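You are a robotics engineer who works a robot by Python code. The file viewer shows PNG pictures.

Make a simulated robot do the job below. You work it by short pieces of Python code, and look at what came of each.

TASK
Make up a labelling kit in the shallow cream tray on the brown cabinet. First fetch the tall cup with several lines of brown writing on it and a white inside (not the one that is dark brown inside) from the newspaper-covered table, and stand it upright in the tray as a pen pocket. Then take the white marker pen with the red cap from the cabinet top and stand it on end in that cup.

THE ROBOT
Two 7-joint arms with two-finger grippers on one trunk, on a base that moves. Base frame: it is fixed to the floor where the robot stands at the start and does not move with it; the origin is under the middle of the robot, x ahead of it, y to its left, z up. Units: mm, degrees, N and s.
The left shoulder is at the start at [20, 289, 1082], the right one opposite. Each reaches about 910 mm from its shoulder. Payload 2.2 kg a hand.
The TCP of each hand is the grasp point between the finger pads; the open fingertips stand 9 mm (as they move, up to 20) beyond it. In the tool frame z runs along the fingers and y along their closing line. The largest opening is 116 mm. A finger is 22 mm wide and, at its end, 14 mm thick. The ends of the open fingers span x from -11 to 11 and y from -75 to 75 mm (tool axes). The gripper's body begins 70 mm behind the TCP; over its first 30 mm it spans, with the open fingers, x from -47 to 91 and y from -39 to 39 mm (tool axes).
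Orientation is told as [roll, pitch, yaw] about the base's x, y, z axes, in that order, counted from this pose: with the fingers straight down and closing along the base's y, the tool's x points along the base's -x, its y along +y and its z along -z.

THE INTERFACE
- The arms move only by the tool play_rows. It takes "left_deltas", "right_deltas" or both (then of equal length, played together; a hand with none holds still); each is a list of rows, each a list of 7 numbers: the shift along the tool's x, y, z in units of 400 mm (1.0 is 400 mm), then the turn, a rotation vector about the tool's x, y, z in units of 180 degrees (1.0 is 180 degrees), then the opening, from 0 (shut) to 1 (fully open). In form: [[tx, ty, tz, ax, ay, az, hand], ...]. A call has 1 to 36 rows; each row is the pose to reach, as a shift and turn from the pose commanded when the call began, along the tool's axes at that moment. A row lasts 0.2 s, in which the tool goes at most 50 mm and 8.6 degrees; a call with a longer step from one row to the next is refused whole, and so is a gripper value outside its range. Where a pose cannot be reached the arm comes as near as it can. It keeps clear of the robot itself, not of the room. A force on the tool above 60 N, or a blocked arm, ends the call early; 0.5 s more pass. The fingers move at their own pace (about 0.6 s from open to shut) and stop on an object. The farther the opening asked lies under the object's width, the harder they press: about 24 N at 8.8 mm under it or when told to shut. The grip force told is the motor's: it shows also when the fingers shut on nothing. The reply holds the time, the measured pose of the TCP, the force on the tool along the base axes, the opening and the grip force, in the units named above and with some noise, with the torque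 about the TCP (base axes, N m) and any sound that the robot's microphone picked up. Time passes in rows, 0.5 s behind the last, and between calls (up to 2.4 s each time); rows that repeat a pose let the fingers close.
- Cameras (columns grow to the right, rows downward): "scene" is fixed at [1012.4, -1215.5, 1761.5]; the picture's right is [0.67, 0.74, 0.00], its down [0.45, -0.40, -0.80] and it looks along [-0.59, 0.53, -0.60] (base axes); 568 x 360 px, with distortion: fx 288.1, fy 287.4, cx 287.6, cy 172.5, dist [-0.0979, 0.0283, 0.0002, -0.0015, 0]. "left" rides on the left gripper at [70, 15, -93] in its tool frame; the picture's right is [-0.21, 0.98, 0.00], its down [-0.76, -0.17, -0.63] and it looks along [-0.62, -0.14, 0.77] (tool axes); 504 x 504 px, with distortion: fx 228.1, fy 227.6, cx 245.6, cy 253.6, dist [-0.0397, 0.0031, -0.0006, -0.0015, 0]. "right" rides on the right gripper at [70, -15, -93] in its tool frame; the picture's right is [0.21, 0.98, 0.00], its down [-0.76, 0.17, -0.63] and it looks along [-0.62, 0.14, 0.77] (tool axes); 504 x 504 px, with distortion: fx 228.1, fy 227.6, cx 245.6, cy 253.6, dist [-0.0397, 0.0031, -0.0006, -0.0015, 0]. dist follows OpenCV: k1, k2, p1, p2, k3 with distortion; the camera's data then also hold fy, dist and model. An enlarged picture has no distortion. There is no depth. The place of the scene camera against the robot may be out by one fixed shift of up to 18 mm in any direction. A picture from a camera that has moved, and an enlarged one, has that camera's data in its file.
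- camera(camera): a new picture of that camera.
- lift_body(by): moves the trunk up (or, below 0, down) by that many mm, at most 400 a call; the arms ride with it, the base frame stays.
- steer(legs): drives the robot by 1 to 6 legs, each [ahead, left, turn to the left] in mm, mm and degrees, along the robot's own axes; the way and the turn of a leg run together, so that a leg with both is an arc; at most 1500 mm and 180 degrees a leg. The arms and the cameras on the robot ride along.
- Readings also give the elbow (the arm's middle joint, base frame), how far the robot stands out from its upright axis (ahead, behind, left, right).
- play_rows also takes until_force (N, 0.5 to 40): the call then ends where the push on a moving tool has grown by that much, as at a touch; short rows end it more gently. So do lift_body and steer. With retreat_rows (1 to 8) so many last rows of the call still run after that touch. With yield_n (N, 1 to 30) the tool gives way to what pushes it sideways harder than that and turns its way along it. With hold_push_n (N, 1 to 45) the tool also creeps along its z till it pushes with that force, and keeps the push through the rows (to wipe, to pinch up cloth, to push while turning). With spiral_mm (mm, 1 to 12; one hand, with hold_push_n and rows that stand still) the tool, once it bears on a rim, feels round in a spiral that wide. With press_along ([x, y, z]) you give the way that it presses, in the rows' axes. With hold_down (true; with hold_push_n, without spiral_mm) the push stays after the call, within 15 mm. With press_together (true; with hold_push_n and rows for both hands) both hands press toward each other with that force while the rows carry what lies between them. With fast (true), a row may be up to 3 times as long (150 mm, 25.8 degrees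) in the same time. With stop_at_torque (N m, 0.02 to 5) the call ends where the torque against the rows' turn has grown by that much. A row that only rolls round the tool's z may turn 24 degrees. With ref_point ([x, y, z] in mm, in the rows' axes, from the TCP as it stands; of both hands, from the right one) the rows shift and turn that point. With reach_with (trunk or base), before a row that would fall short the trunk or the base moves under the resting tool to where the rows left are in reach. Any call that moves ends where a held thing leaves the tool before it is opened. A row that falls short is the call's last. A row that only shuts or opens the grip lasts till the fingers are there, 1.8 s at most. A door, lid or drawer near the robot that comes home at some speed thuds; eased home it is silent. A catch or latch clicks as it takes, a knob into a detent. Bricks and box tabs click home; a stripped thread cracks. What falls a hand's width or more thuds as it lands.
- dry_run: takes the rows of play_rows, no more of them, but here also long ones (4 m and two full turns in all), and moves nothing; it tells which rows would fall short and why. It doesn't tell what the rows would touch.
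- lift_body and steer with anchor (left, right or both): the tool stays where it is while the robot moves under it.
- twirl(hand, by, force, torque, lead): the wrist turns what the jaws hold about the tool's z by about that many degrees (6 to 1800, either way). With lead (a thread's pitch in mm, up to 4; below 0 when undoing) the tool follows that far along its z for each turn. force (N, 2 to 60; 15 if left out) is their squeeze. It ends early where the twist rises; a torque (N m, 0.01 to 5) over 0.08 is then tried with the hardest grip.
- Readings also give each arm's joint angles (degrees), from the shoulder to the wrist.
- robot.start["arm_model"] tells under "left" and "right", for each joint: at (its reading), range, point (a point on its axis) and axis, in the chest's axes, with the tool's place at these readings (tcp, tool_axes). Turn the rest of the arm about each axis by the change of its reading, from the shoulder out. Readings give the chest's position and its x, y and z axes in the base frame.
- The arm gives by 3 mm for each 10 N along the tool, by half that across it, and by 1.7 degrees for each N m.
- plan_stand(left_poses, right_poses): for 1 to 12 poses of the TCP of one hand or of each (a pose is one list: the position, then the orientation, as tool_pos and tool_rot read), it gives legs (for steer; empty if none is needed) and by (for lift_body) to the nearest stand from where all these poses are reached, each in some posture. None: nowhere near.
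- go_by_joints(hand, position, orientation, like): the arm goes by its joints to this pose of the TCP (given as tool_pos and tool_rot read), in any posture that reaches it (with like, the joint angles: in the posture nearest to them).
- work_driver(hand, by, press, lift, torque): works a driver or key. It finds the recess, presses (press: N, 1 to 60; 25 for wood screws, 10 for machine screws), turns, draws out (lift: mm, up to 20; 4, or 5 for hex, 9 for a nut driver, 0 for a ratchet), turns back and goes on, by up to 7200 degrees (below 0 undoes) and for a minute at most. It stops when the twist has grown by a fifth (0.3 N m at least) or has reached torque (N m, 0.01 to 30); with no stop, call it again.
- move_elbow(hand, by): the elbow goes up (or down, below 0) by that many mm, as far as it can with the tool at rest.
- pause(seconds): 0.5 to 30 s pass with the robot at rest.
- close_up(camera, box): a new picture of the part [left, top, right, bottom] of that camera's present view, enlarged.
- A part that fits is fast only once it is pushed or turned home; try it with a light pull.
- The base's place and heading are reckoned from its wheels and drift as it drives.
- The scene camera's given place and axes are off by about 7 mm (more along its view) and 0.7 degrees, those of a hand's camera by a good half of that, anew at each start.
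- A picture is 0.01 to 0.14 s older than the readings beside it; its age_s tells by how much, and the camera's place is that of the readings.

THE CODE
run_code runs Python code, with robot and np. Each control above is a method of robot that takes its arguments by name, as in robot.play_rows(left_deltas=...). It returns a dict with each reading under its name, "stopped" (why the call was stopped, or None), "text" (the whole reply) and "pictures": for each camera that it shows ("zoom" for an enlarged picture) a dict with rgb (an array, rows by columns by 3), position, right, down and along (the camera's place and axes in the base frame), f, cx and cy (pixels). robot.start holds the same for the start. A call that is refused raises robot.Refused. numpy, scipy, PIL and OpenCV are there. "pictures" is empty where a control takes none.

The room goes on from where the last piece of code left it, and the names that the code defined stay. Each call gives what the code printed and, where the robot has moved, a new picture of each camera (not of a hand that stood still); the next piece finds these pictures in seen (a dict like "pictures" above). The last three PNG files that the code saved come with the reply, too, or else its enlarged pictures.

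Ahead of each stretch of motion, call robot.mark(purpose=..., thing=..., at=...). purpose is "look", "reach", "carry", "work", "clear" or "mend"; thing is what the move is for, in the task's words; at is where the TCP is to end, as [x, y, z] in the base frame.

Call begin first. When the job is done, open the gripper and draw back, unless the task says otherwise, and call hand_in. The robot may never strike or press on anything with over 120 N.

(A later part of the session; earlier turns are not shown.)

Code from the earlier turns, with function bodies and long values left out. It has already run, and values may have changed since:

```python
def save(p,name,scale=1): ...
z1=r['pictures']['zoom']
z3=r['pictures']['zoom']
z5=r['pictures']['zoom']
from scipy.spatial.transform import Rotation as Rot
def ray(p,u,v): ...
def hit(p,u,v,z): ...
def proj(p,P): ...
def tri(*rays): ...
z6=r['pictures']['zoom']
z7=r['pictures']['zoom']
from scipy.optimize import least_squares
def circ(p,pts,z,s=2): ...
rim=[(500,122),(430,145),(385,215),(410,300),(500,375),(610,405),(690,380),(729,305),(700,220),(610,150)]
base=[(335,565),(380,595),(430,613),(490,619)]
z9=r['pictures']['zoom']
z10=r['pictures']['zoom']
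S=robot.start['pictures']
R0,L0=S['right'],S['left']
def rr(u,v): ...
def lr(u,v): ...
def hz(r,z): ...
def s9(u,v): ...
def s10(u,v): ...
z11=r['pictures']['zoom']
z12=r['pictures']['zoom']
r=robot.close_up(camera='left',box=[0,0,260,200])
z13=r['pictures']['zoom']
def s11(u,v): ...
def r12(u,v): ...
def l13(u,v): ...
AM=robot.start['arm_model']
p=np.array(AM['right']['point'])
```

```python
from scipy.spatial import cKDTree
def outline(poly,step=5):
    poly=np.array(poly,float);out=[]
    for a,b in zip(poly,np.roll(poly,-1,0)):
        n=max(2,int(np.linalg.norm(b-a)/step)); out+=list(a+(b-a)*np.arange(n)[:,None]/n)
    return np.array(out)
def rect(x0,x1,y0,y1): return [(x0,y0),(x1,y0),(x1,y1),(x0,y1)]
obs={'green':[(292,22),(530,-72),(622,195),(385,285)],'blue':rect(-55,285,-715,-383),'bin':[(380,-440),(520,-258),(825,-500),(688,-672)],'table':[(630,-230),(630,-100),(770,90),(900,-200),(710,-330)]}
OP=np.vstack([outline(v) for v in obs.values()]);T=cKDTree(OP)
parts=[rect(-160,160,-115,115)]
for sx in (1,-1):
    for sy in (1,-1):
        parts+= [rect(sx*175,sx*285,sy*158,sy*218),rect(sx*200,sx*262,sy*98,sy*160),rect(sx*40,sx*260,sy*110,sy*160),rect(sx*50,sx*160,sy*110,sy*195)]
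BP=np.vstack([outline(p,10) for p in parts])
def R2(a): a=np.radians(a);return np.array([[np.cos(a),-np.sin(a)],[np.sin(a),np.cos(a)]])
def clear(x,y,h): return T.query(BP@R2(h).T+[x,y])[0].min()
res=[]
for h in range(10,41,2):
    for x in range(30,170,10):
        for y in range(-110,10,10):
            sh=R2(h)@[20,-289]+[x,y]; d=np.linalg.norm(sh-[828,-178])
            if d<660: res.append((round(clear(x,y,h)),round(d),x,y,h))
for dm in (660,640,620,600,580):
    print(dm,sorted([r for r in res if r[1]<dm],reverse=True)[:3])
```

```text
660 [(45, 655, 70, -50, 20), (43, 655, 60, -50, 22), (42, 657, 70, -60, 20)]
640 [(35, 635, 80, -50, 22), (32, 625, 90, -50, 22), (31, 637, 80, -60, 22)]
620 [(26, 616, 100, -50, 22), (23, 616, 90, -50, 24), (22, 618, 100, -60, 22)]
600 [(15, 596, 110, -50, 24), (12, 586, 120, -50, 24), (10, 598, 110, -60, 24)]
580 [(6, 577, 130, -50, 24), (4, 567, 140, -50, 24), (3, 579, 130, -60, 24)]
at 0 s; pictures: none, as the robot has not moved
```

```python
def arc_leg(p0,p1):
    th=p1[2]-p0[2]; d=R2(-p0[2])@(np.array(p1[:2],float)-p0[:2])
    t=np.radians(th); k=np.sinc(t/2/np.pi)
    v=R2(-th/2)@d/k
    return [float(v[0]),float(v[1]),float(th)]
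def arc_path(p0,leg,n=20):
    out=[]
    for s in np.linspace(0,1,n+1):
        th=leg[2]*s; k=np.sinc(np.radians(th)/2/np.pi)
        d=R2(p0[2]+th/2)@np.array(leg[:2])*s*k
        out.append((p0[0]+d[0],p0[1]+d[1],p0[2]+th))
    return out
p0=np.array(robot.start['robot x, y, heading'],float)
leg=arc_leg(p0,[78,-51,21.5]);print(leg,[round(clear(*p)) for p in arc_path(p0,leg,10)])
robot.mark(purpose='reach',thing='tall cup with brown writing and a white inside',at=[830,-178,512])
r=robot.steer(legs=[leg]);print(r['text'])
if not r['stopped']:
    r=robot.lift_body(by=-200,anchor='right');print(r['text'])
last=r
```

```text
[69.59902317610647, -64.5778079029415, 21.4] [54, 54, 52, 50, 49, 48, 47, 46, 45, 44, 39]
clock: 2.0
left_tool_pos: [500.4, 171.4, 687.2]
left_tool_rot: [0.1, 0.0, 21.5]
left_ft_force: [-0.1, 0.3, 0.4]
left_ft_torque: [0.02, 0.03, -0.01]
left_grip_width: 114.5
left_grip_force: 0.0
left_joint angles: [111.8, -14.6, 22.9, 89.9, -37.8, -26.8, 56.7]
left_elbow: [342.9, 252.8, 1184.6]
right_tool_pos: [542.9, -152.0, 670.0]
right_tool_rot: [0.0, 0.1, 21.6]
right_ft_force: [-0.1, 0.4, 0.0]
right_ft_torque: [-0.02, 0.02, 0.0]
right_grip_width: 114.5
right_grip_force: 0.1
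right_joint angles: [116.4, -3.3, 1.6, 116.7, -6.2, 0.5, 9.9]
right_elbow: [512.6, -160.5, 1214.7]
trunk travel left (down, up): [-225.0, 265.0]
robot x, y, heading: [80.5, -46.3, 21.6]
stands out: [528.0, 308.0, 357.0, 350.0]
chest position: [84.7, -49.2, 1082.0]
chest axes: [[0.93, 0.3676, -0.0044], [-0.3676, 0.93, 0.0012], [0.0045, 0.0005, 1.0]]
clock: 5.7
left_tool_pos: [499.7, 171.0, 486.5]
left_tool_rot: [0.1, 0.1, 21.5]
left_ft_force: [0.0, 0.1, 0.3]
left_ft_torque: [-0.03, -0.02, 0.02]
left_grip_width: 114.5
left_grip_force: 0.1
left_joint angles: [111.5, -14.6, 22.8, 89.6, -37.7, -26.9, 56.4]
left_elbow: [340.9, 252.9, 982.7]
right_tool_pos: [543.2, -152.0, 670.3]
right_tool_rot: [0.0, 0.1, 21.6]
right_ft_force: [0.5, -0.7, -0.6]
right_ft_torque: [0.0, -0.03, 0.04]
right_grip_width: 114.5
right_grip_force: 0.0
right_joint angles: [148.9, 0.1, 4.3, 126.8, -5.9, -22.1, 9.1]
right_elbow: [402.6, -227.7, 1177.0]
trunk travel left (down, up): [-25.0, 465.0]
robot x, y, heading: [80.5, -46.4, 21.6]
stands out: [528.0, 308.0, 357.0, 347.0]
chest position: [83.7, -50.2, 882.4]
chest axes: [[0.93, 0.3675, -0.0041], [-0.3675, 0.93, 0.0013], [0.0043, 0.0003, 1.0]]
at 6 s; pictures: scene, right, left
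```

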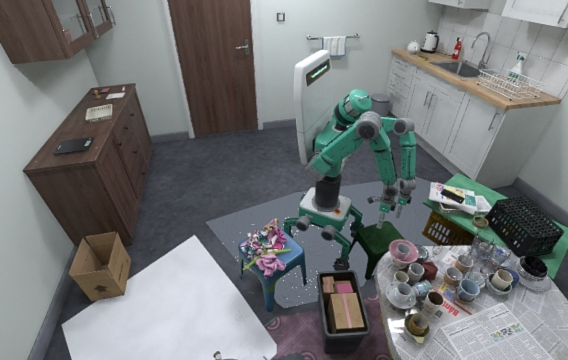

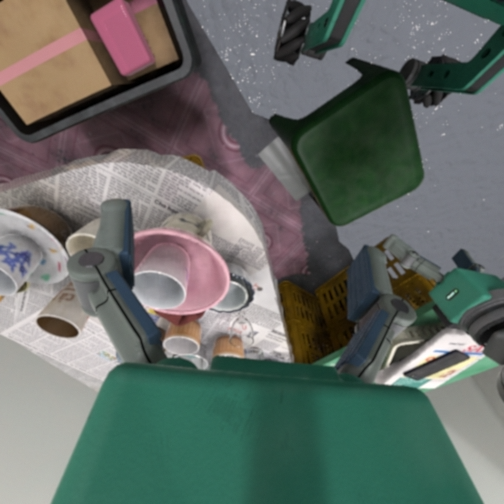

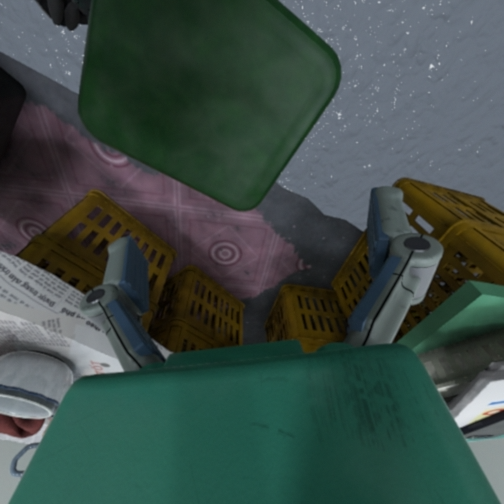

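```python
D0=np.diag([-1.,1,-1])
def Rm(rpy): return Rot.from_euler('xyz',rpy,degrees=True).as_matrix()@D0
def rpy(R): return Rot.from_matrix(R@D0).as_euler('xyz',degrees=True)
def pose(r,h='right'): return np.array(r[h+'_tool_pos'],float),Rm(r[h+'_tool_rot'])
def to_rows(P0,R0_,traj):
    return [list(map(float,R0_.T@(np.array(P)-P0)/400))+list(map(float,Rot.from_matrix(R0_.T@R).as_rotvec()/np.pi))+[float(g)] for P,R,g in traj]
def ease(n,a=0.25):
    t=np.linspace(0,1,2001); v=np.minimum(1,np.minimum(t,1-t)/a+0.15); s=np.cumsum(v); s=(s-s[0])/(s[-1]-s[0])
    return np.interp(np.arange(1,n+1)/n,t,s)
def slerp(Ra,Rb,s): return Ra@Rot.from_rotvec(Rot.from_matrix(Ra.T@Rb).as_rotvec()*s).as_matrix()
def bez(pts,s):
    pts=[np.array(p,float) for p in pts]
    while len(pts)>1: pts=[a+(b-a)*s for a,b in zip(pts,pts[1:])]
    return pts[0]
def steps(P0,R0_,traj):
    Ps=[P0]+[t[0] for t in traj];Rs=[R0_]+[t[1] for t in traj]
    return round(max(np.linalg.norm(a-b) for a,b in zip(Ps,Ps[1:])),1),round(max(np.degrees(Rot.from_matrix(a.T@b).magnitude()) for a,b in zip(Rs,Rs[1:])),1)
def brief(r,h='right'):
    print('stopped',r['stopped'])
    for l in r['text'].split('\n'):
        if not l.startswith('left' if h=='right' else 'right') and not l.startswith('chest axes'): print(l)
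r=robot.close_up(camera='right',box=[0,140,280,400]); z14=r['pictures']['zoom']; save(z14,'a.png',2)
P0,Rc=pose(last)
traj=[(bez([P0,[700,-180,690],[835,-180,640]],s),slerp(Rc,Rm([0,0,155]),s),0.85) for s in ease(21)]
print(steps(P0,Rc,traj))
print(robot.dry_run(right_deltas=to_rows(P0,Rc,traj+[(np.array([830,-178,z]),Rm([0,0,160]),0.85) for z in (600,560,520,505)]))['text'])
```

```text
(np.float64(17.9), np.float64(7.8))
every row is in reach
at 6 s; pictures: scene, a.png
```

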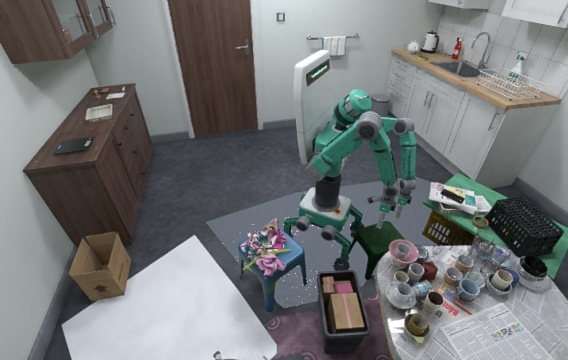

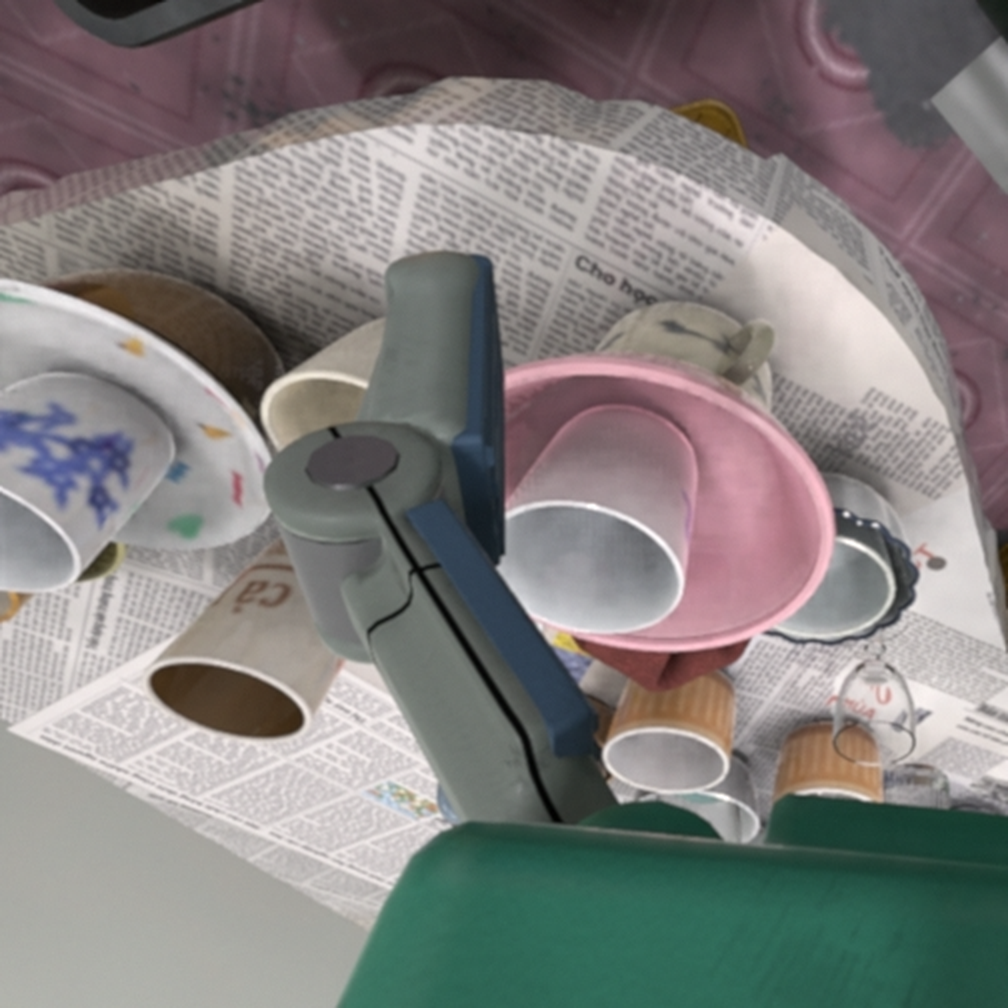

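```python
pc=tri(ray(z14,582/2,564/2),ray(z1,110.5,67));print('pink cup top',pc)
print('Cho',tri(ray(z14,578/2,263/2),ray(z5,490/2,367/2)),tri(ray(z14,578/2,263/2),ray(z3,243/2,168/2)))
assert pc[0][2]<605
traj=[(bez([P0,[760,-178,680],[830,-178,630]],s),slerp(Rc,Rm([0,0,160]),s),1-0.17*s) for s in ease(21)]
print(steps(P0,Rc,traj))
last=robot.play_rows(right_deltas=to_rows(P0,Rc,traj));brief(last)
A1=robot.camera(camera='right')['pictures']['right']; save(A1,'a.png',2)
A1z=robot.close_up(camera='right',box=[90,40,350,300])['pictures']['zoom']; save(A1z,'b.png',2)
z15=robot.close_up(camera='scene',box=[380,225,470,305])['pictures']['zoom']; save(z15,'c.png',2)
```

```text
pink cup top (array([ 730.4, -159.6,  572. ]), [5.9, 5.9])
Cho (array([ 686.4, -216.7,  451.8]), [0.5, 0.5]) (array([ 704.7, -213.8,  434.1]), [7.4, 7.4])
(np.float64(22.3), np.float64(8.0))
stopped None
clock: 10.9
right_tool_pos: [828.2, -177.9, 629.9]
right_tool_rot: [-0.2, -0.3, 159.7]
right_ft_force: [0.1, 0.1, -0.7]
right_ft_torque: [-0.03, 0.01, 0.0]
right_grip_width: 94.2
right_grip_force: 0.1
right_joint angles: [111.3, 26.7, 31.2, 61.1, -44.6, -61.9, -126.0]
right_elbow: [557.5, -332.6, 976.8]
right joints allow a turn about the tool's z of: [340.0, -50.0]
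trunk travel left (down, up): [-25.0, 465.0]
robot x, y, heading: [80.5, -46.3, 21.6]
stands out: [737.0, 307.0, 357.0, 518.0]
chest position: [85.2, -50.5, 883.6]
at 11 s; pictures: scene, right, a.png, b.png, c.png
```

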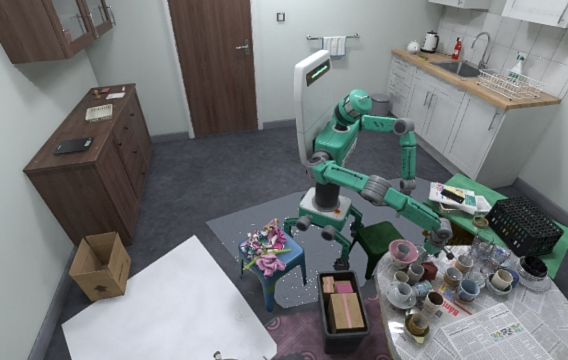

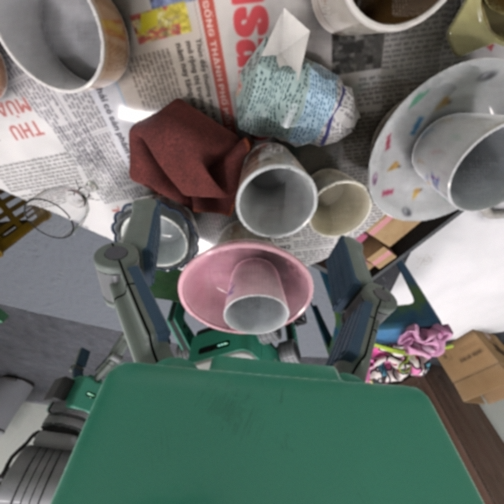

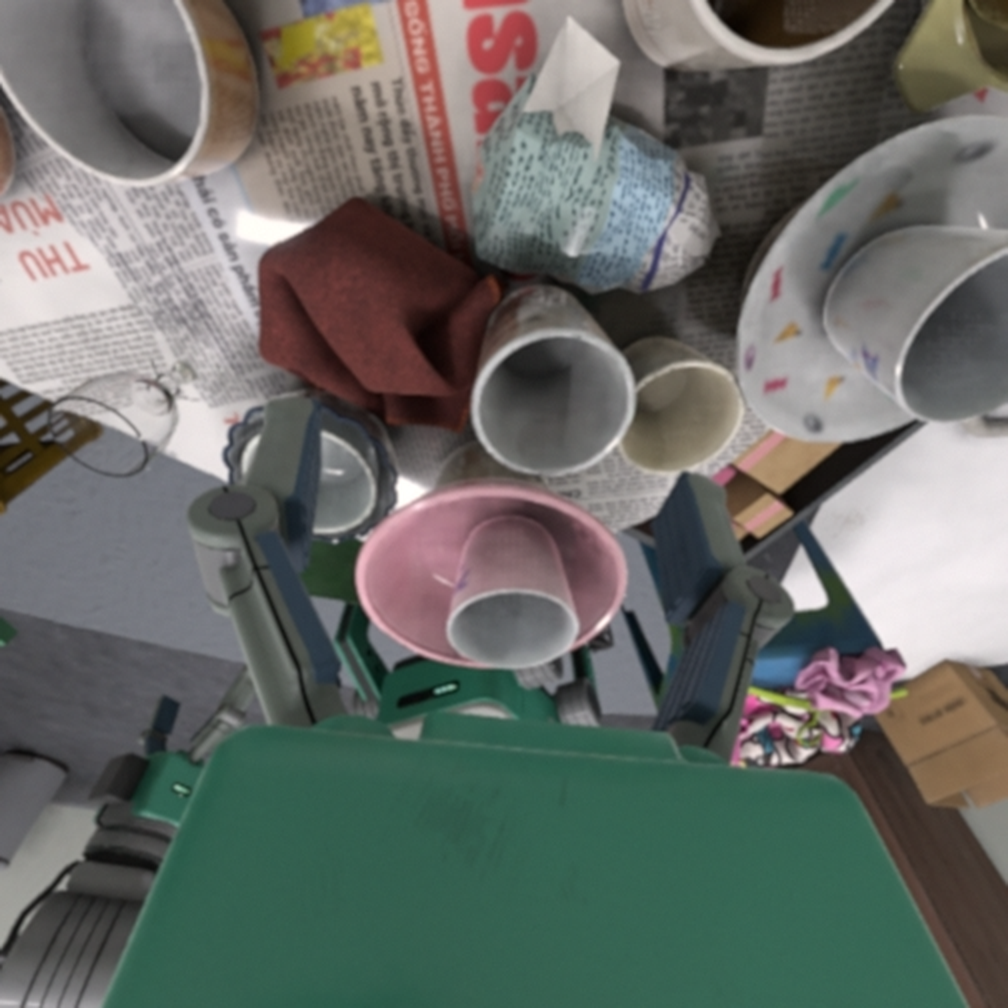

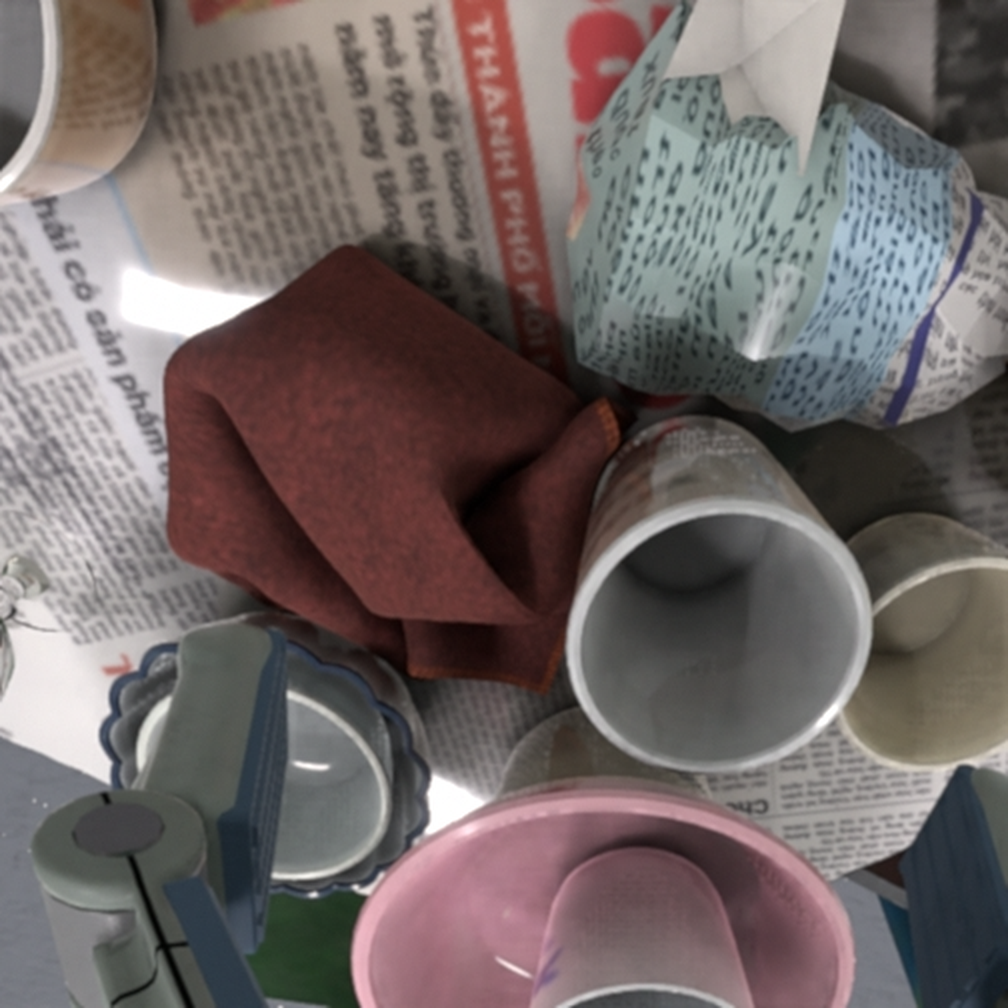

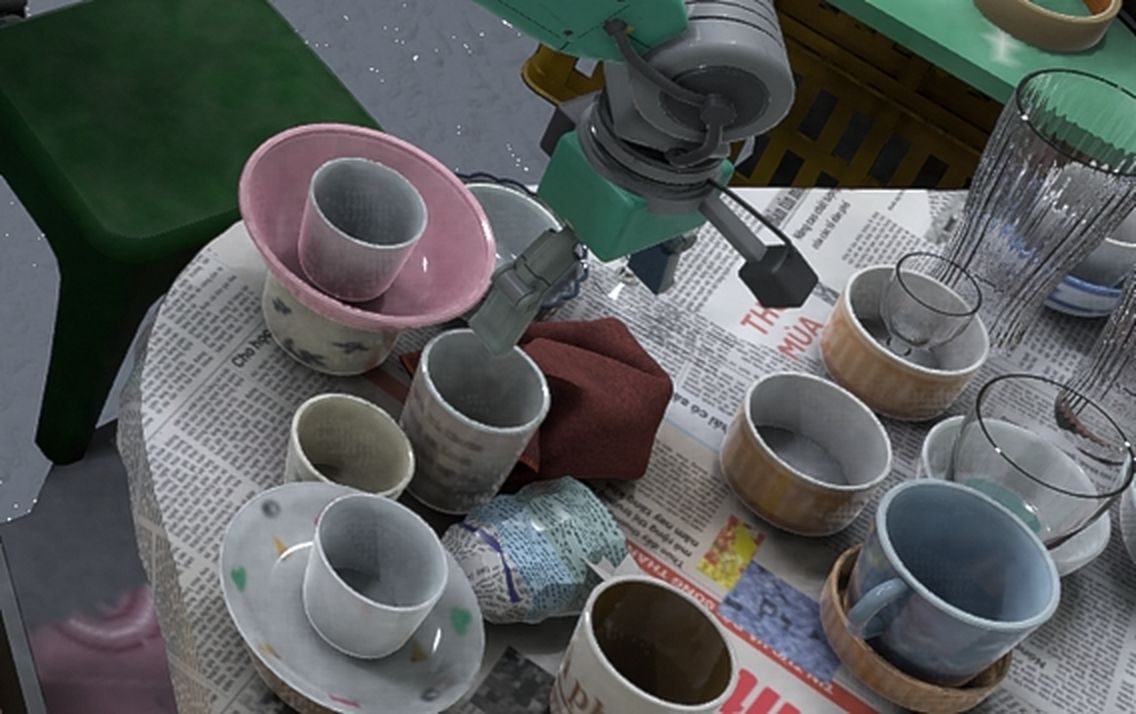

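```python
tr=[(725,499),(650,518),(590,570),(567,640),(590,715),(650,760),(720,772),(800,752),(855,700),(872,630),(850,560),(795,513)]
for z in (515,520,525,530,535): print('target',z,circ(A1z,tr,z),circ(z6,rim,z))
sm=[(690,360),(660,367),(636,385),(622,445),(640,467),(670,473),(710,461),(737,430),(742,400),(725,368)]
for z in (490,495,500,505,510): print('small',z,circ(A1,sm,z),circ(z6,[(140,297),(70,325),(39,400),(75,490),(280,575),(345,545),(369,480),(330,385),(240,320)],z),circ(z5,[(283,575),(300,548),(355,537),(410,552),(430,582),(410,610),(360,619),(305,606)],z))
pk=[(490,484),(420,497),(370,535),(356,575),(375,622),(430,657),(600,630),(627,578),(605,525),(550,492)]
for z in (530,535,540,545,550): print('pink',z,circ(A1,pk,z),circ(z15,[(240,185),(260,145),(330,123),(420,150),(480,210),(495,260),(470,310),(400,330),(310,300),(255,240)],z),circ(z14,[(510,370),(590,353),(700,373),(790,435),(835,530),(810,595),(750,635),(680,652),(600,643)],z))
print('THU',tri(ray(A1,85/2,252/2),ray(z3,819/2,128/2)),tri(ray(A1,85/2,252/2),ray(z7,824/2,556/2)))
print('Cho',tri(ray(A1z,767/2,806/2),ray(z14,578/2,263/2)),tri(ray(A1z,767/2,806/2),ray(z3,243/2,168/2)))
print('cloth peak',tri(ray(A1z,540/2,618/2),ray(z6,690/2,153/2)),tri(ray(A1z,385/2,612/2),ray(z6,690/2,153/2)),tri(ray(A1z,605/2,400/2),ray(z6,698/2,500/2)))
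```

```text
target 515 (array([ 789.7, -201.2,   41. ]), 1.4) (array([ 834. , -170.2,   36.4]), 1.5)
target 520 (array([ 792.4, -200.8,   40. ]), 1.4) (array([ 834.7, -174.4,   36.2]), 1.4)
target 525 (array([ 795. , -200.4,   39. ]), 1.3) (array([ 835.4, -178.6,   36.1]), 1.4)
target 530 (array([ 797.7, -200.1,   38. ]), 1.3) (array([ 836.2, -182.8,   36. ]), 1.4)
target 535 (array([ 800.4, -199.7,   37. ]), 1.3) (array([ 836.9, -187. ,   35.8]), 1.4)
small 490 (array([ 760.4, -274.6,   36.3]), 1.6) (array([ 799.4, -249.9,   34.9]), 0.6) (array([ 817.5, -258.9,   38.8]), 1.6)
small 495 (array([ 763.4, -272.6,   35.5]), 1.6) (array([ 800.2, -253.7,   34.8]), 0.6) (array([ 808.4, -259.2,   38. ]), 1.6)
small 500 (array([ 766.4, -270.7,   34.8]), 1.6) (array([ 801. , -257.5,   34.7]), 0.6) (array([ 799.4, -259.6,   37.3]), 1.6)
small 505 (array([ 769.4, -268.8,   34. ]), 1.5) (array([ 801.9, -261.3,   34.5]), 0.6) (array([ 790.4, -260. ,   36.6]), 1.6)
small 510 (array([ 772.4, -266.9,   33.2]), 1.5) (array([ 802.7, -265.1,   34.4]), 0.6) (array([ 781.3, -260.3,   35.9]), 1.5)
pink 530 (array([ 672.1, -153. ,   87.6]), 1.2) (array([ 729.4, -131.3,   77.5]), 2.3) (array([ 741.5, -149.4,   86.7]), 2.1)
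pink 535 (array([ 678. , -153.8,   85.3]), 1.2) (array([ 730.6, -135.7,   77.2]), 2.3) (array([ 736.1, -150.3,   84.8]), 2.1)
pink 540 (array([ 683.9, -154.7,   83.1]), 1.2) (array([ 731.7, -140.1,   76.9]), 2.3) (array([ 730.6, -151.2,   83. ]), 2.0)
pink 545 (array([ 689.8, -155.5,   80.8]), 1.1) (array([ 732.9, -144.5,   76.6]), 2.3) (array([ 725.1, -152.1,   81.2]), 2.0)
pink 550 (array([ 695.7, -156.4,   78.6]), 1.1) (array([ 734. , -148.9,   76.2]), 2.2) (array([ 719.6, -153. ,   79.3]), 1.9)
THU (array([902.1,  55.3, 438.5]), [15.9, 15.9]) (array([886.8,  52.9, 438.2]), [0.8, 0.8])
Cho (array([ 685.6, -219.3,  453.7]), [2.3, 2.3]) (array([ 708. , -223.7,  467.6]), [10.1, 10.1])
cloth peak (array([ 841.4, -167. ,  574.3]), [8.4, 8.4]) (array([ 833.1, -128. ,  534.3]), [12.2, 12.2]) (array([ 866.5, -180.4,  493. ]), [15.4, 15.4])
at 11 s; pictures: none, as the robot has not moved
```

```python
def px(uv,s=2): return ((uv[0]+.5)/s-.5,(uv[1]+.5)/s-.5)
def camR(p): return np.array([p['right'],p['down'],p['along']],float).T
def mk(p,kind,pts,s=2,ep=0):
    Rc_=camR(p); return dict(kind=kind,o=np.array(p['position'],float),R=Rc_,d=np.array([Rc_.T@ray(p,*px(q,s))[1] for q in pts]),ep=ep)
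circles={
 'target':([803,-199,540,36],[mk(A1z,'r',tr),mk(z6,'s',rim)]),
 'small':([775,-263,513,34],[mk(A1,'r',sm),mk(z6,'s',[(140,297),(70,325),(39,400),(75,490),(280,575),(345,545),(369,480),(330,385),(240,320)]),mk(z5,'r',[(283,575),(300,548),(355,537),(410,552),(430,582),(410,610),(360,619),(305,606)],ep=1)]),
 'pink':([708,-156,560,75],[mk(A1,'r',pk),mk(z15,'s',[(240,185),(260,145),(330,123),(420,150),(480,210),(495,260),(470,310),(400,330),(310,300),(255,240)]),mk(z14,'r',[(510,370),(590,353),(700,373),(790,435),(835,530),(810,595),(750,635),(680,652),(600,643)])]),
 'pinkcup':([710,-165,585,32],[mk(A1,'r',[(447,630),(462,601),(510,589),(560,601),(578,630),(560,657),(515,667),(465,657)]),mk(z15,'s',[(310,192),(322,166),(355,157),(405,177),(427,215),(415,240),(385,249),(335,230)]),mk(z14,'r',[(510,512),(570,500),(640,520),(684,580),(665,618),(610,633),(545,622)])]),
 'brown':([950,-260,530,38],[mk(z3,'s',[(636,460),(660,420),(710,412),(780,455),(808,515),(790,555),(740,563),(670,525)]),mk(z14,'r',[(144,678),(165,659),(215,659),(280,683),(311,717),(295,738),(245,740),(175,715)])]),
}
points={'Cho':([686,-218],[mk(A1z,'r',[(767,806)]),mk(z14,'r',[(578,263)]),mk(z3,'s',[(243,168)]),mk(z5,'r',[(490,367)],ep=1)]),
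 'THU':([886,53],[mk(A1,'r',[(88,268)]),mk(z3,'s',[(813,126)])]),
 'yel':([950,-60],[mk(A1,'r',[(385,68)]),mk(z3,'s',[(803,428)])]),
 'yel2':([950,-30],[mk(A1,'r',[(275,88)]),mk(z3,'s',[(838,368)])]),
}
points.pop('yel');points.pop('yel2')
def rays_of(ob,C):
    c=C[ob['kind']]; o=ob['o']+ob['R']@c[:3]; d=(ob['R']@Rot.from_rotvec(np.radians(c[3:])).as_matrix()@ob['d'].T).T
    if ob['ep']:
        e=C['ep%d'%ob['ep']]; Rz=Rot.from_euler('z',e[2],degrees=True).as_matrix(); o=Rz@o+[e[0],e[1],0]; d=d@Rz.T
    return o,d
def unpack(x):
    C={'s':x[:6],'r':x[6:12],'ep1':x[12:15]};i=16;cs={};ps={}
    for k in circles: cs[k]=x[i:i+4];i+=4
    for k in points: ps[k]=np.r_[x[i:i+2],x[15]];i+=2
    return C,cs,ps
def fun(x):
    C,cs,ps=unpack(x)
    res=list(C['s']/[11,11,14,.6,.6,.6])+list(C['r']/[2.5,2.5,3.5,.3,.3,.3])+list(C['ep1']/[3,3,.4])
    for k,(i,obl) in circles.items():
        for ob in obl:
            o,d=rays_of(ob,C); P=o+d*((cs[k][2]-o[2])/d[:,2])[:,None]
            res+=list((np.linalg.norm(P[:,:2]-cs[k][:2],axis=1)-cs[k][3])*np.abs(d[:,2])/1.0)
    for k,(i,obl) in points.items():
        for ob in obl:
            o,d=rays_of(ob,C); res+=list(np.cross(ps[k]-o,d[0])/1.5)
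    return np.array(res)
x0=np.r_[np.zeros(15),450,np.concatenate([v[0] for v in circles.values()]),np.concatenate([v[0] for v in points.values()])]
sol=least_squares(fun,x0,loss='soft_l1');C,cs,ps=unpack(sol.x)
np.set_printoptions(precision=2,suppress=True)
print(C);print(cs);print(ps);print(np.sqrt(np.mean(sol.fun**2)),np.abs(sol.fun).max())
print(np.sqrt(np.diag(np.linalg.inv(sol.jac.T@sol.jac)))[:20])
A1f=robot.close_up(camera='right',box=[110,180,380,330])['pictures']['zoom']; save(A1f,'a.png',2)
```

```text
{'s': array([-6.93, -4.03, 20.06,  0.15, -0.39, -0.08]), 'r': array([-1.38, -1.26, -2.36,  0.33,  0.04,  0.16]), 'ep1': array([ 1.24, -0.89, -0.15])}
{'target': array([ 809.94, -198.17,  546.36,   34.97]), 'small': array([ 775.16, -266.11,  509.73,   34.06]), 'pink': array([ 707.83, -157.04,  557.09,   75.37]), 'pinkcup': array([ 708.17, -167.37,  584.89,   33.7 ]), 'brown': array([ 950.65, -274.07,  542.75,   36.97])}
{'Cho': array([ 684.89, -220.98,  448.85]), 'THU': array([884.35,  46.43, 448.85])}
0.6028840006924646 2.363049212144961
[10.05  8.38 17.37  0.29  0.35  0.32  1.34  2.64  3.55  0.26  0.23  0.27
  2.35  2.77  0.25  4.82  1.46  1.25  4.26  0.52]
at 11 s; pictures: a.png
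```

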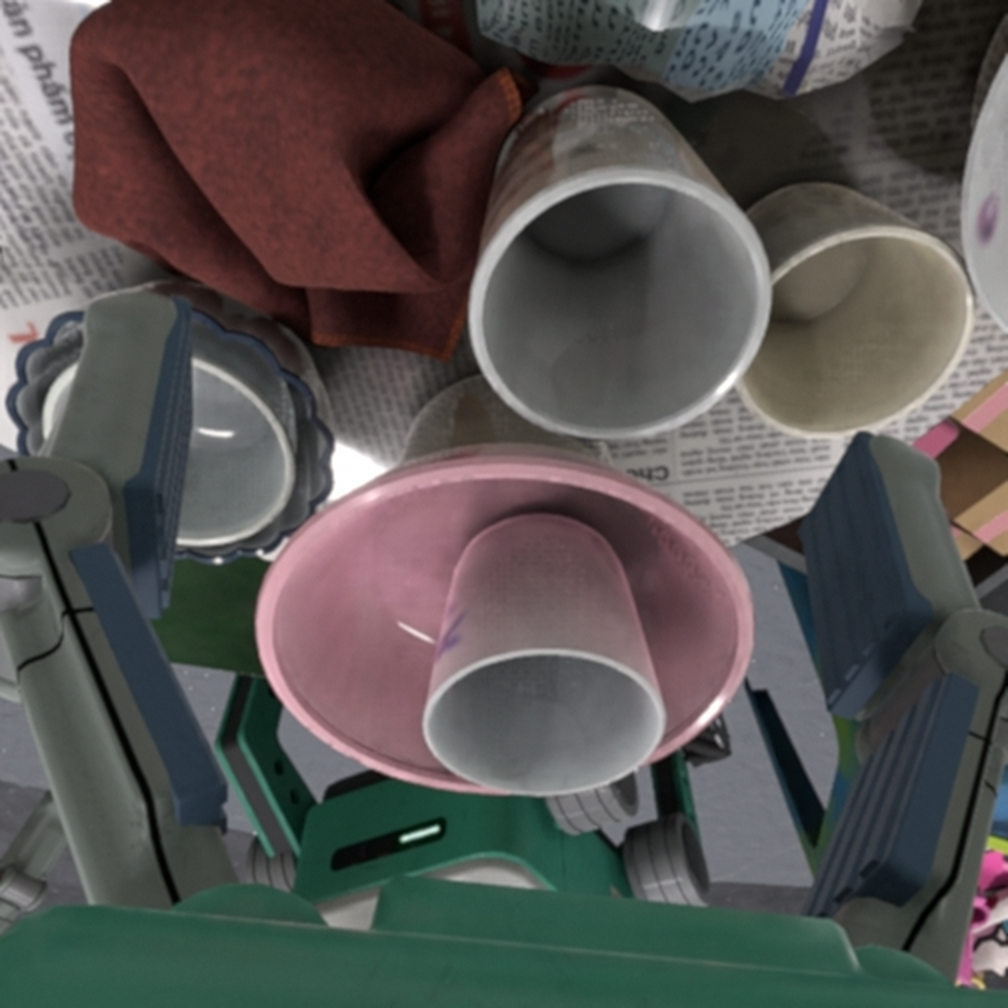

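```python
def fix(p,kind):
    c=C[kind]; R=camR(p); q=dict(p); q['position']=np.array(p['position'])+R@c[:3]
    R2_=R@Rot.from_rotvec(np.radians(c[3:])).as_matrix(); q['right'],q['down'],q['along']=R2_.T; return q
a=fix(A1z,'r');b=fix(z6,'s')
print('cloth',tri(ray(a,385/2,612/2),ray(b,690/2,153/2)),tri(ray(a,605/2,400/2),ray(b,698/2,500/2)),tri(ray(a,170/2,365/2),ray(b,1058/2,275/2)))
print('cup base',circ(a,[(640,432),(690,416),(740,426),(780,460)],449),[hit(a,u/2,v/2,449) for u,v in [(640,432),(690,416),(740,426)]])
print('wrapped edge',[hit(a,u/2,v/2,475) for u,v in [(650,395),(740,415),(790,430),(880,430)]])
P0,Rc=pose(last);f=fix(A1f,'r')
for sy in (-1,1):
    for sx in (1,-1): print(sy,sx,[2*proj(f,P0+Rc@[sx*11,sy*47.1,z]) for z in (10,14,18)])
traj=[(bez([P0,[812,-196,610],[811,-198.5,580]],s),slerp(Rc,Rm([0,0,158]),s),0.83) for s in ease(4,.4)]
last=robot.play_rows(right_deltas=to_rows(P0,Rc,traj));brief(last)
A2=robot.close_up(camera='right',box=[110,130,380,330])['pictures']['zoom']; save(A2,'a.png',2)
z16=robot.close_up(camera='scene',box=[385,235,455,295])['pictures']['zoom']; save(z16,'b.png',2)
```

```text
cloth (array([ 809.42, -107.86,  497.38]), [0.0, 0.0]) (array([ 851.92, -177.34,  481.42]), [0.3, 0.3]) (array([878.77, -75.36, 496.46]), [1.4, 1.4])
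cup base (array([ 803.06, -198.22,   34.63]), 0.1) [array([ 835.11, -185.76,  449.  ]), array([ 837.5 , -201.13,  449.  ]), array([ 832.64, -215.91,  449.  ])]
wrapped edge [array([ 850.39, -189.31,  475.  ]), array([ 842.12, -213.04,  475.  ]), array([ 836.43, -226.51,  475.  ]), array([ 833.04, -250.98,  475.  ])]
-1 1 [array([218.6 , 327.63]), array([226.03, 314.43]), array([233.08, 301.91])]
-1 -1 [array([217.92, 453.65]), array([224.61, 438.84]), array([230.99, 424.7 ])]
1 1 [array([845.33, 446.1 ]), array([837.21, 431.38]), array([829.47, 417.35])]
1 -1 [array([785.2 , 549.48]), array([779.12, 533.92]), array([773.31, 519.01])]
stopped None
clock: 12.1
right_tool_pos: [811.0, -198.2, 579.9]
right_tool_rot: [0.1, 0.1, 158.1]
right_ft_force: [-0.2, 0.3, -0.7]
right_ft_torque: [-0.04, -0.01, 0.01]
right_grip_width: 94.2
right_grip_force: 0.1
right_joint angles: [109.4, 29.5, 29.7, 66.8, -48.1, -55.5, -122.1]
right_elbow: [557.6, -347.1, 964.9]
right joints allow a turn about the tool's z of: [350.0, -50.0]
trunk travel left (down, up): [-25.0, 465.0]
robot x, y, heading: [80.5, -46.3, 21.6]
stands out: [713.0, 307.0, 356.0, 535.0]
chest position: [84.7, -49.9, 882.3]
at 12 s; pictures: scene, right, a.png, b.png
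```

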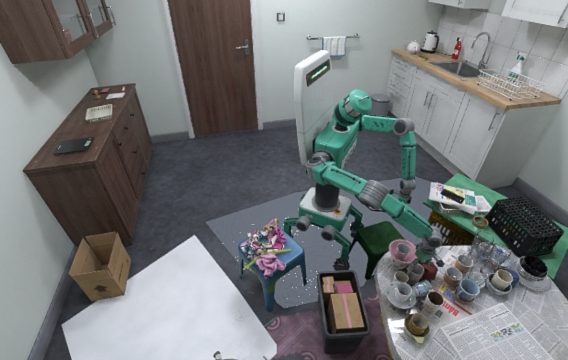

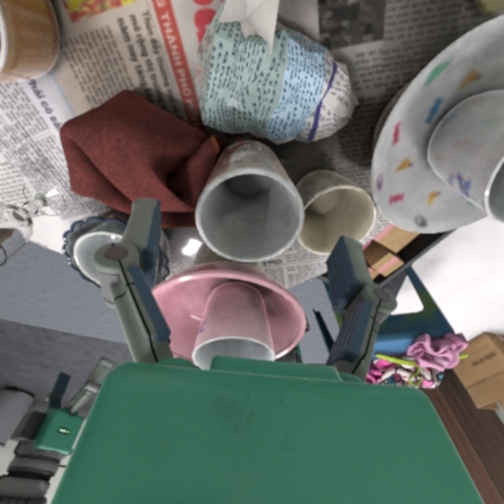

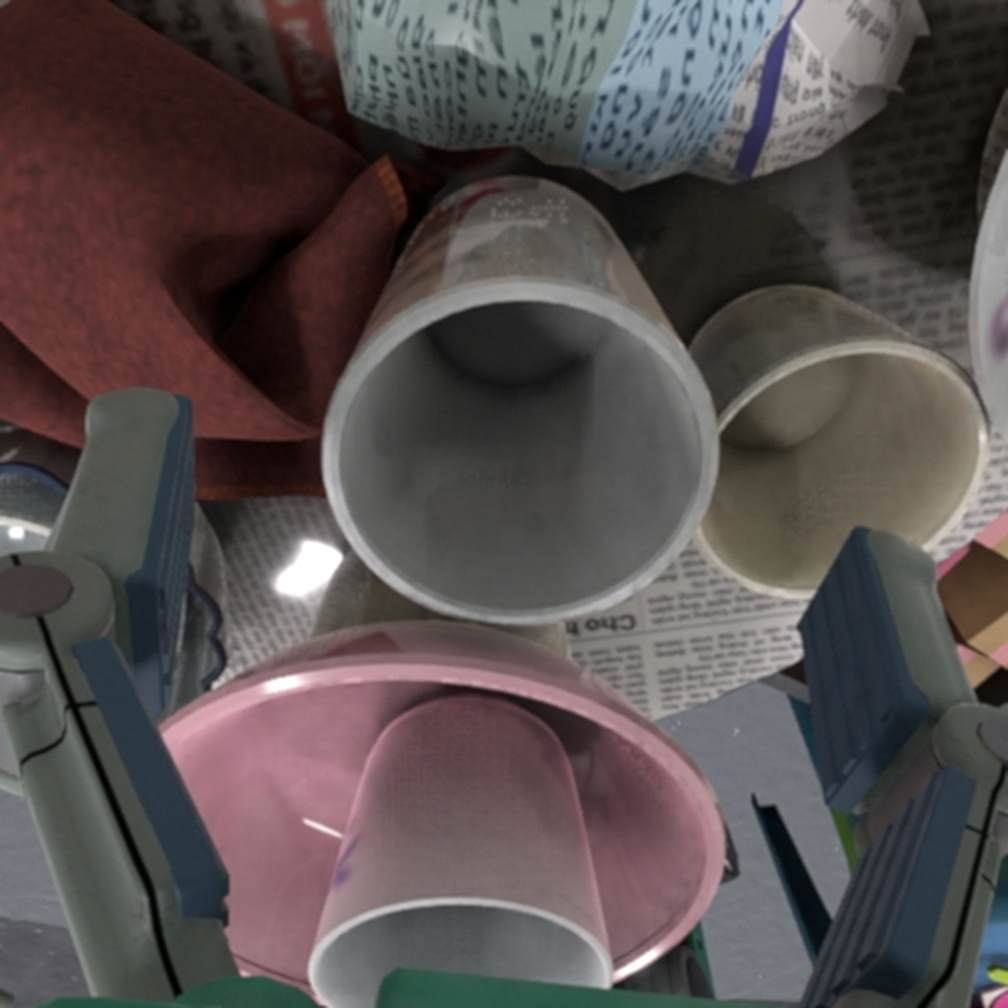

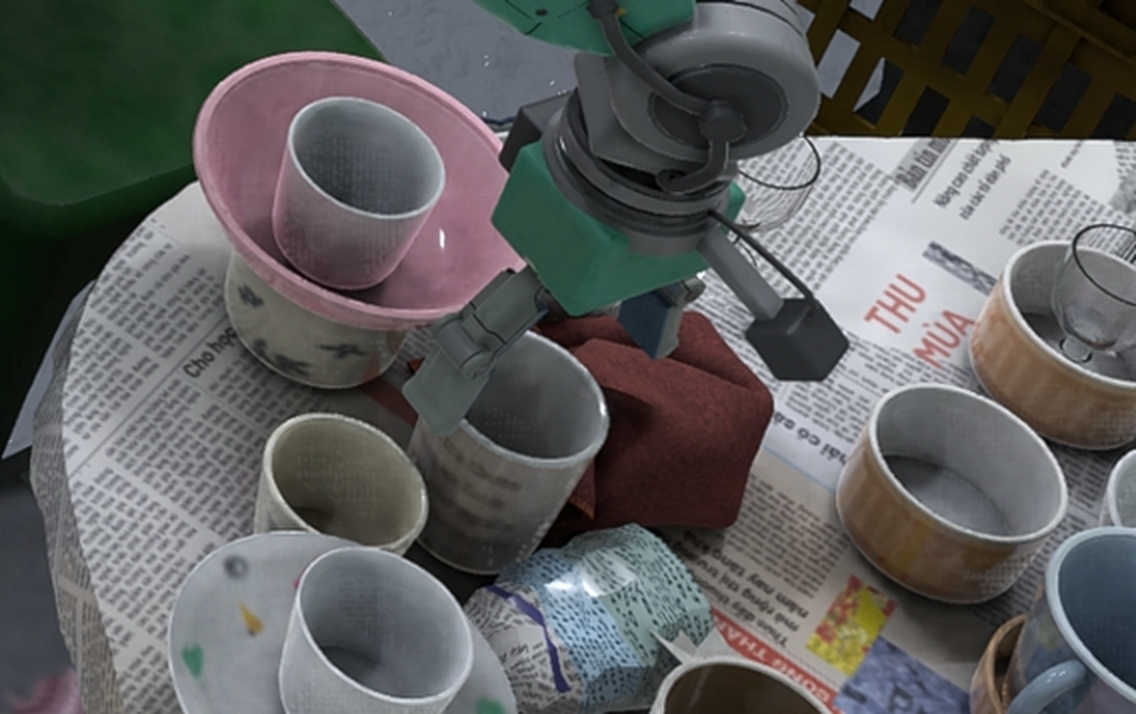

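```python
tr2=[(520,278),(430,298),(360,355),(322,450),(340,530),(400,592),(470,619),(530,625),(620,602),(690,540),(719,455),(700,375),(650,320),(590,288)]
circles['target'][1].append(mk(A2,'r',tr2))
circles['small'][1].append(mk(A2,'r',[(720,412),(780,362),(860,339),(940,356),(980,400),(989,445),(970,510),(800,598),(750,590),(705,555)]))
circles['pinkcup'][1].append(mk(A2,'r',[(308,970),(340,925),(400,904),(470,897),(540,907),(595,943),(612,980)]))
circles['pink'][1].append(mk(A2,'r',[(165,722),(230,683),(320,659),(420,654),(520,669),(620,714),(690,772),(726,850),(700,920),(640,970)]))
points['Cho'][1].append(mk(A2,'r',[(634,622)]))
sol=least_squares(fun,sol.x,loss='soft_l1');C,cs,ps=unpack(sol.x)
print(C);print(cs);print(ps);print(np.sqrt(np.mean(sol.fun**2)),np.abs(sol.fun).max())
for z in (530,535,540,545,550): print(z,circ(A2,tr2,z),circ(A1z,tr,z))
a=fix(A2,'r');print(circ(a,[(440,200),(480,181),(520,175),(570,190),(605,222)],ps['Cho'][2]))
b=fix(z16,'s');P0,Rc=pose(last)
for uv in [(403,391),(441,436)]:
    o,d=ray(b,*px(uv)); o=Rc.T@(o-P0); d=Rc.T@d
    print('tip in tool',[o+d*(y-o[1])/d[1] for y in (50,56,62)])
print('base scene',circ(fix(z6,'s'),base,ps['Cho'][2]))
```

```text
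{'s': array([-6.12, -3.76, 23.3 ,  0.2 , -0.34,  0.02]), 'r': array([-2.33, -0.98, -2.39,  0.19,  0.18,  0.33]), 'ep1': array([ 0.85, -0.88, -0.16])}
{'target': array([ 809.34, -198.31,  547.28,   34.9 ]), 'small': array([ 774.52, -266.24,  511.35,   33.95]), 'pink': array([ 707.61, -156.96,  558.52,   75.15]), 'pinkcup': array([ 707.96, -167.42,  585.93,   33.63]), 'brown': array([ 949.59, -273.93,  543.36,   36.87])}
{'Cho': array([ 684.74, -221.1 ,  450.36]), 'THU': array([883.82,  45.01, 450.36])}
0.6068014452620641 1.938282163805706
530 (array([ 796.49, -198.77,   39.33]), 0.4) (array([ 797.68, -200.07,   38.02]), 1.3)
535 (array([ 799.5 , -199.15,   37.96]), 0.4) (array([ 800.35, -199.69,   37.03]), 1.3)
540 (array([ 802.5 , -199.53,   36.59]), 0.4) (array([ 803.02, -199.31,   36.05]), 1.2)
545 (array([ 805.51, -199.91,   35.22]), 0.4) (array([ 805.69, -198.94,   35.07]), 1.2)
550 (array([ 808.51, -200.28,   33.85]), 0.4) (array([ 808.35, -198.56,   34.09]), 1.2)
(array([ 806.07, -198.2 ,   31.35]), 0.2)
tip in tool [array([-18.6 ,  50.  ,  29.13]), array([-14.46,  56.  ,  20.36]), array([-10.33,  62.  ,  11.59])]
tip in tool [array([ 5.53, 50.  , 28.06]), array([ 9.49, 56.  , 19.3 ]), array([13.45, 62.  , 10.54])]
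base scene (array([ 802.99, -192.92,   34.33]), 0.1)
at 12 s; pictures: none, as the robot has not moved
```

```python
P0,Rc=pose(last);Rg=Rm([0,0,158]);G=np.array([807.5,-198.6,532])
traj=[(bez([P0,[807.5,-198.6,560],G],s),Rg,0.83) for s in ease(5,.4)]+[(G,Rg,0.66),(G,Rg,0.48),(G,Rg,0.48)]
last=robot.play_rows(right_deltas=to_rows(P0,Rc,traj));brief(last)
A3=robot.close_up(camera='right',box=[110,110,390,370])['pictures']['zoom']; save(A3,'a.png',2)
z17=robot.close_up(camera='scene',box=[385,235,455,295])['pictures']['zoom']; save(z17,'b.png',2)
```

```text
stopped None
clock: 14.6
right_tool_pos: [808.0, -200.1, 532.2]
right_tool_rot: [0.2, 0.0, 158.2]
right_ft_force: [0.4, 0.8, 0.9]
right_mean force: [0.8, 0.64, 0.86]
right_ft_torque: [-0.11, -0.01, -0.01]
right_grip_width: 67.7
right_grip_force: 22.8
right_joint angles: [104.0, 28.4, 29.6, 64.5, -47.9, -51.7, -122.6]
right_elbow: [567.6, -341.2, 932.1]
right joints allow a turn about the tool's z of: [350.0, -50.0]
trunk travel left (down, up): [-25.0, 465.0]
robot x, y, heading: [80.5, -46.3, 21.6]
stands out: [710.0, 307.0, 356.0, 529.0]
chest position: [84.6, -49.7, 882.3]
at 15 s; pictures: scene, right, a.png, b.png
```

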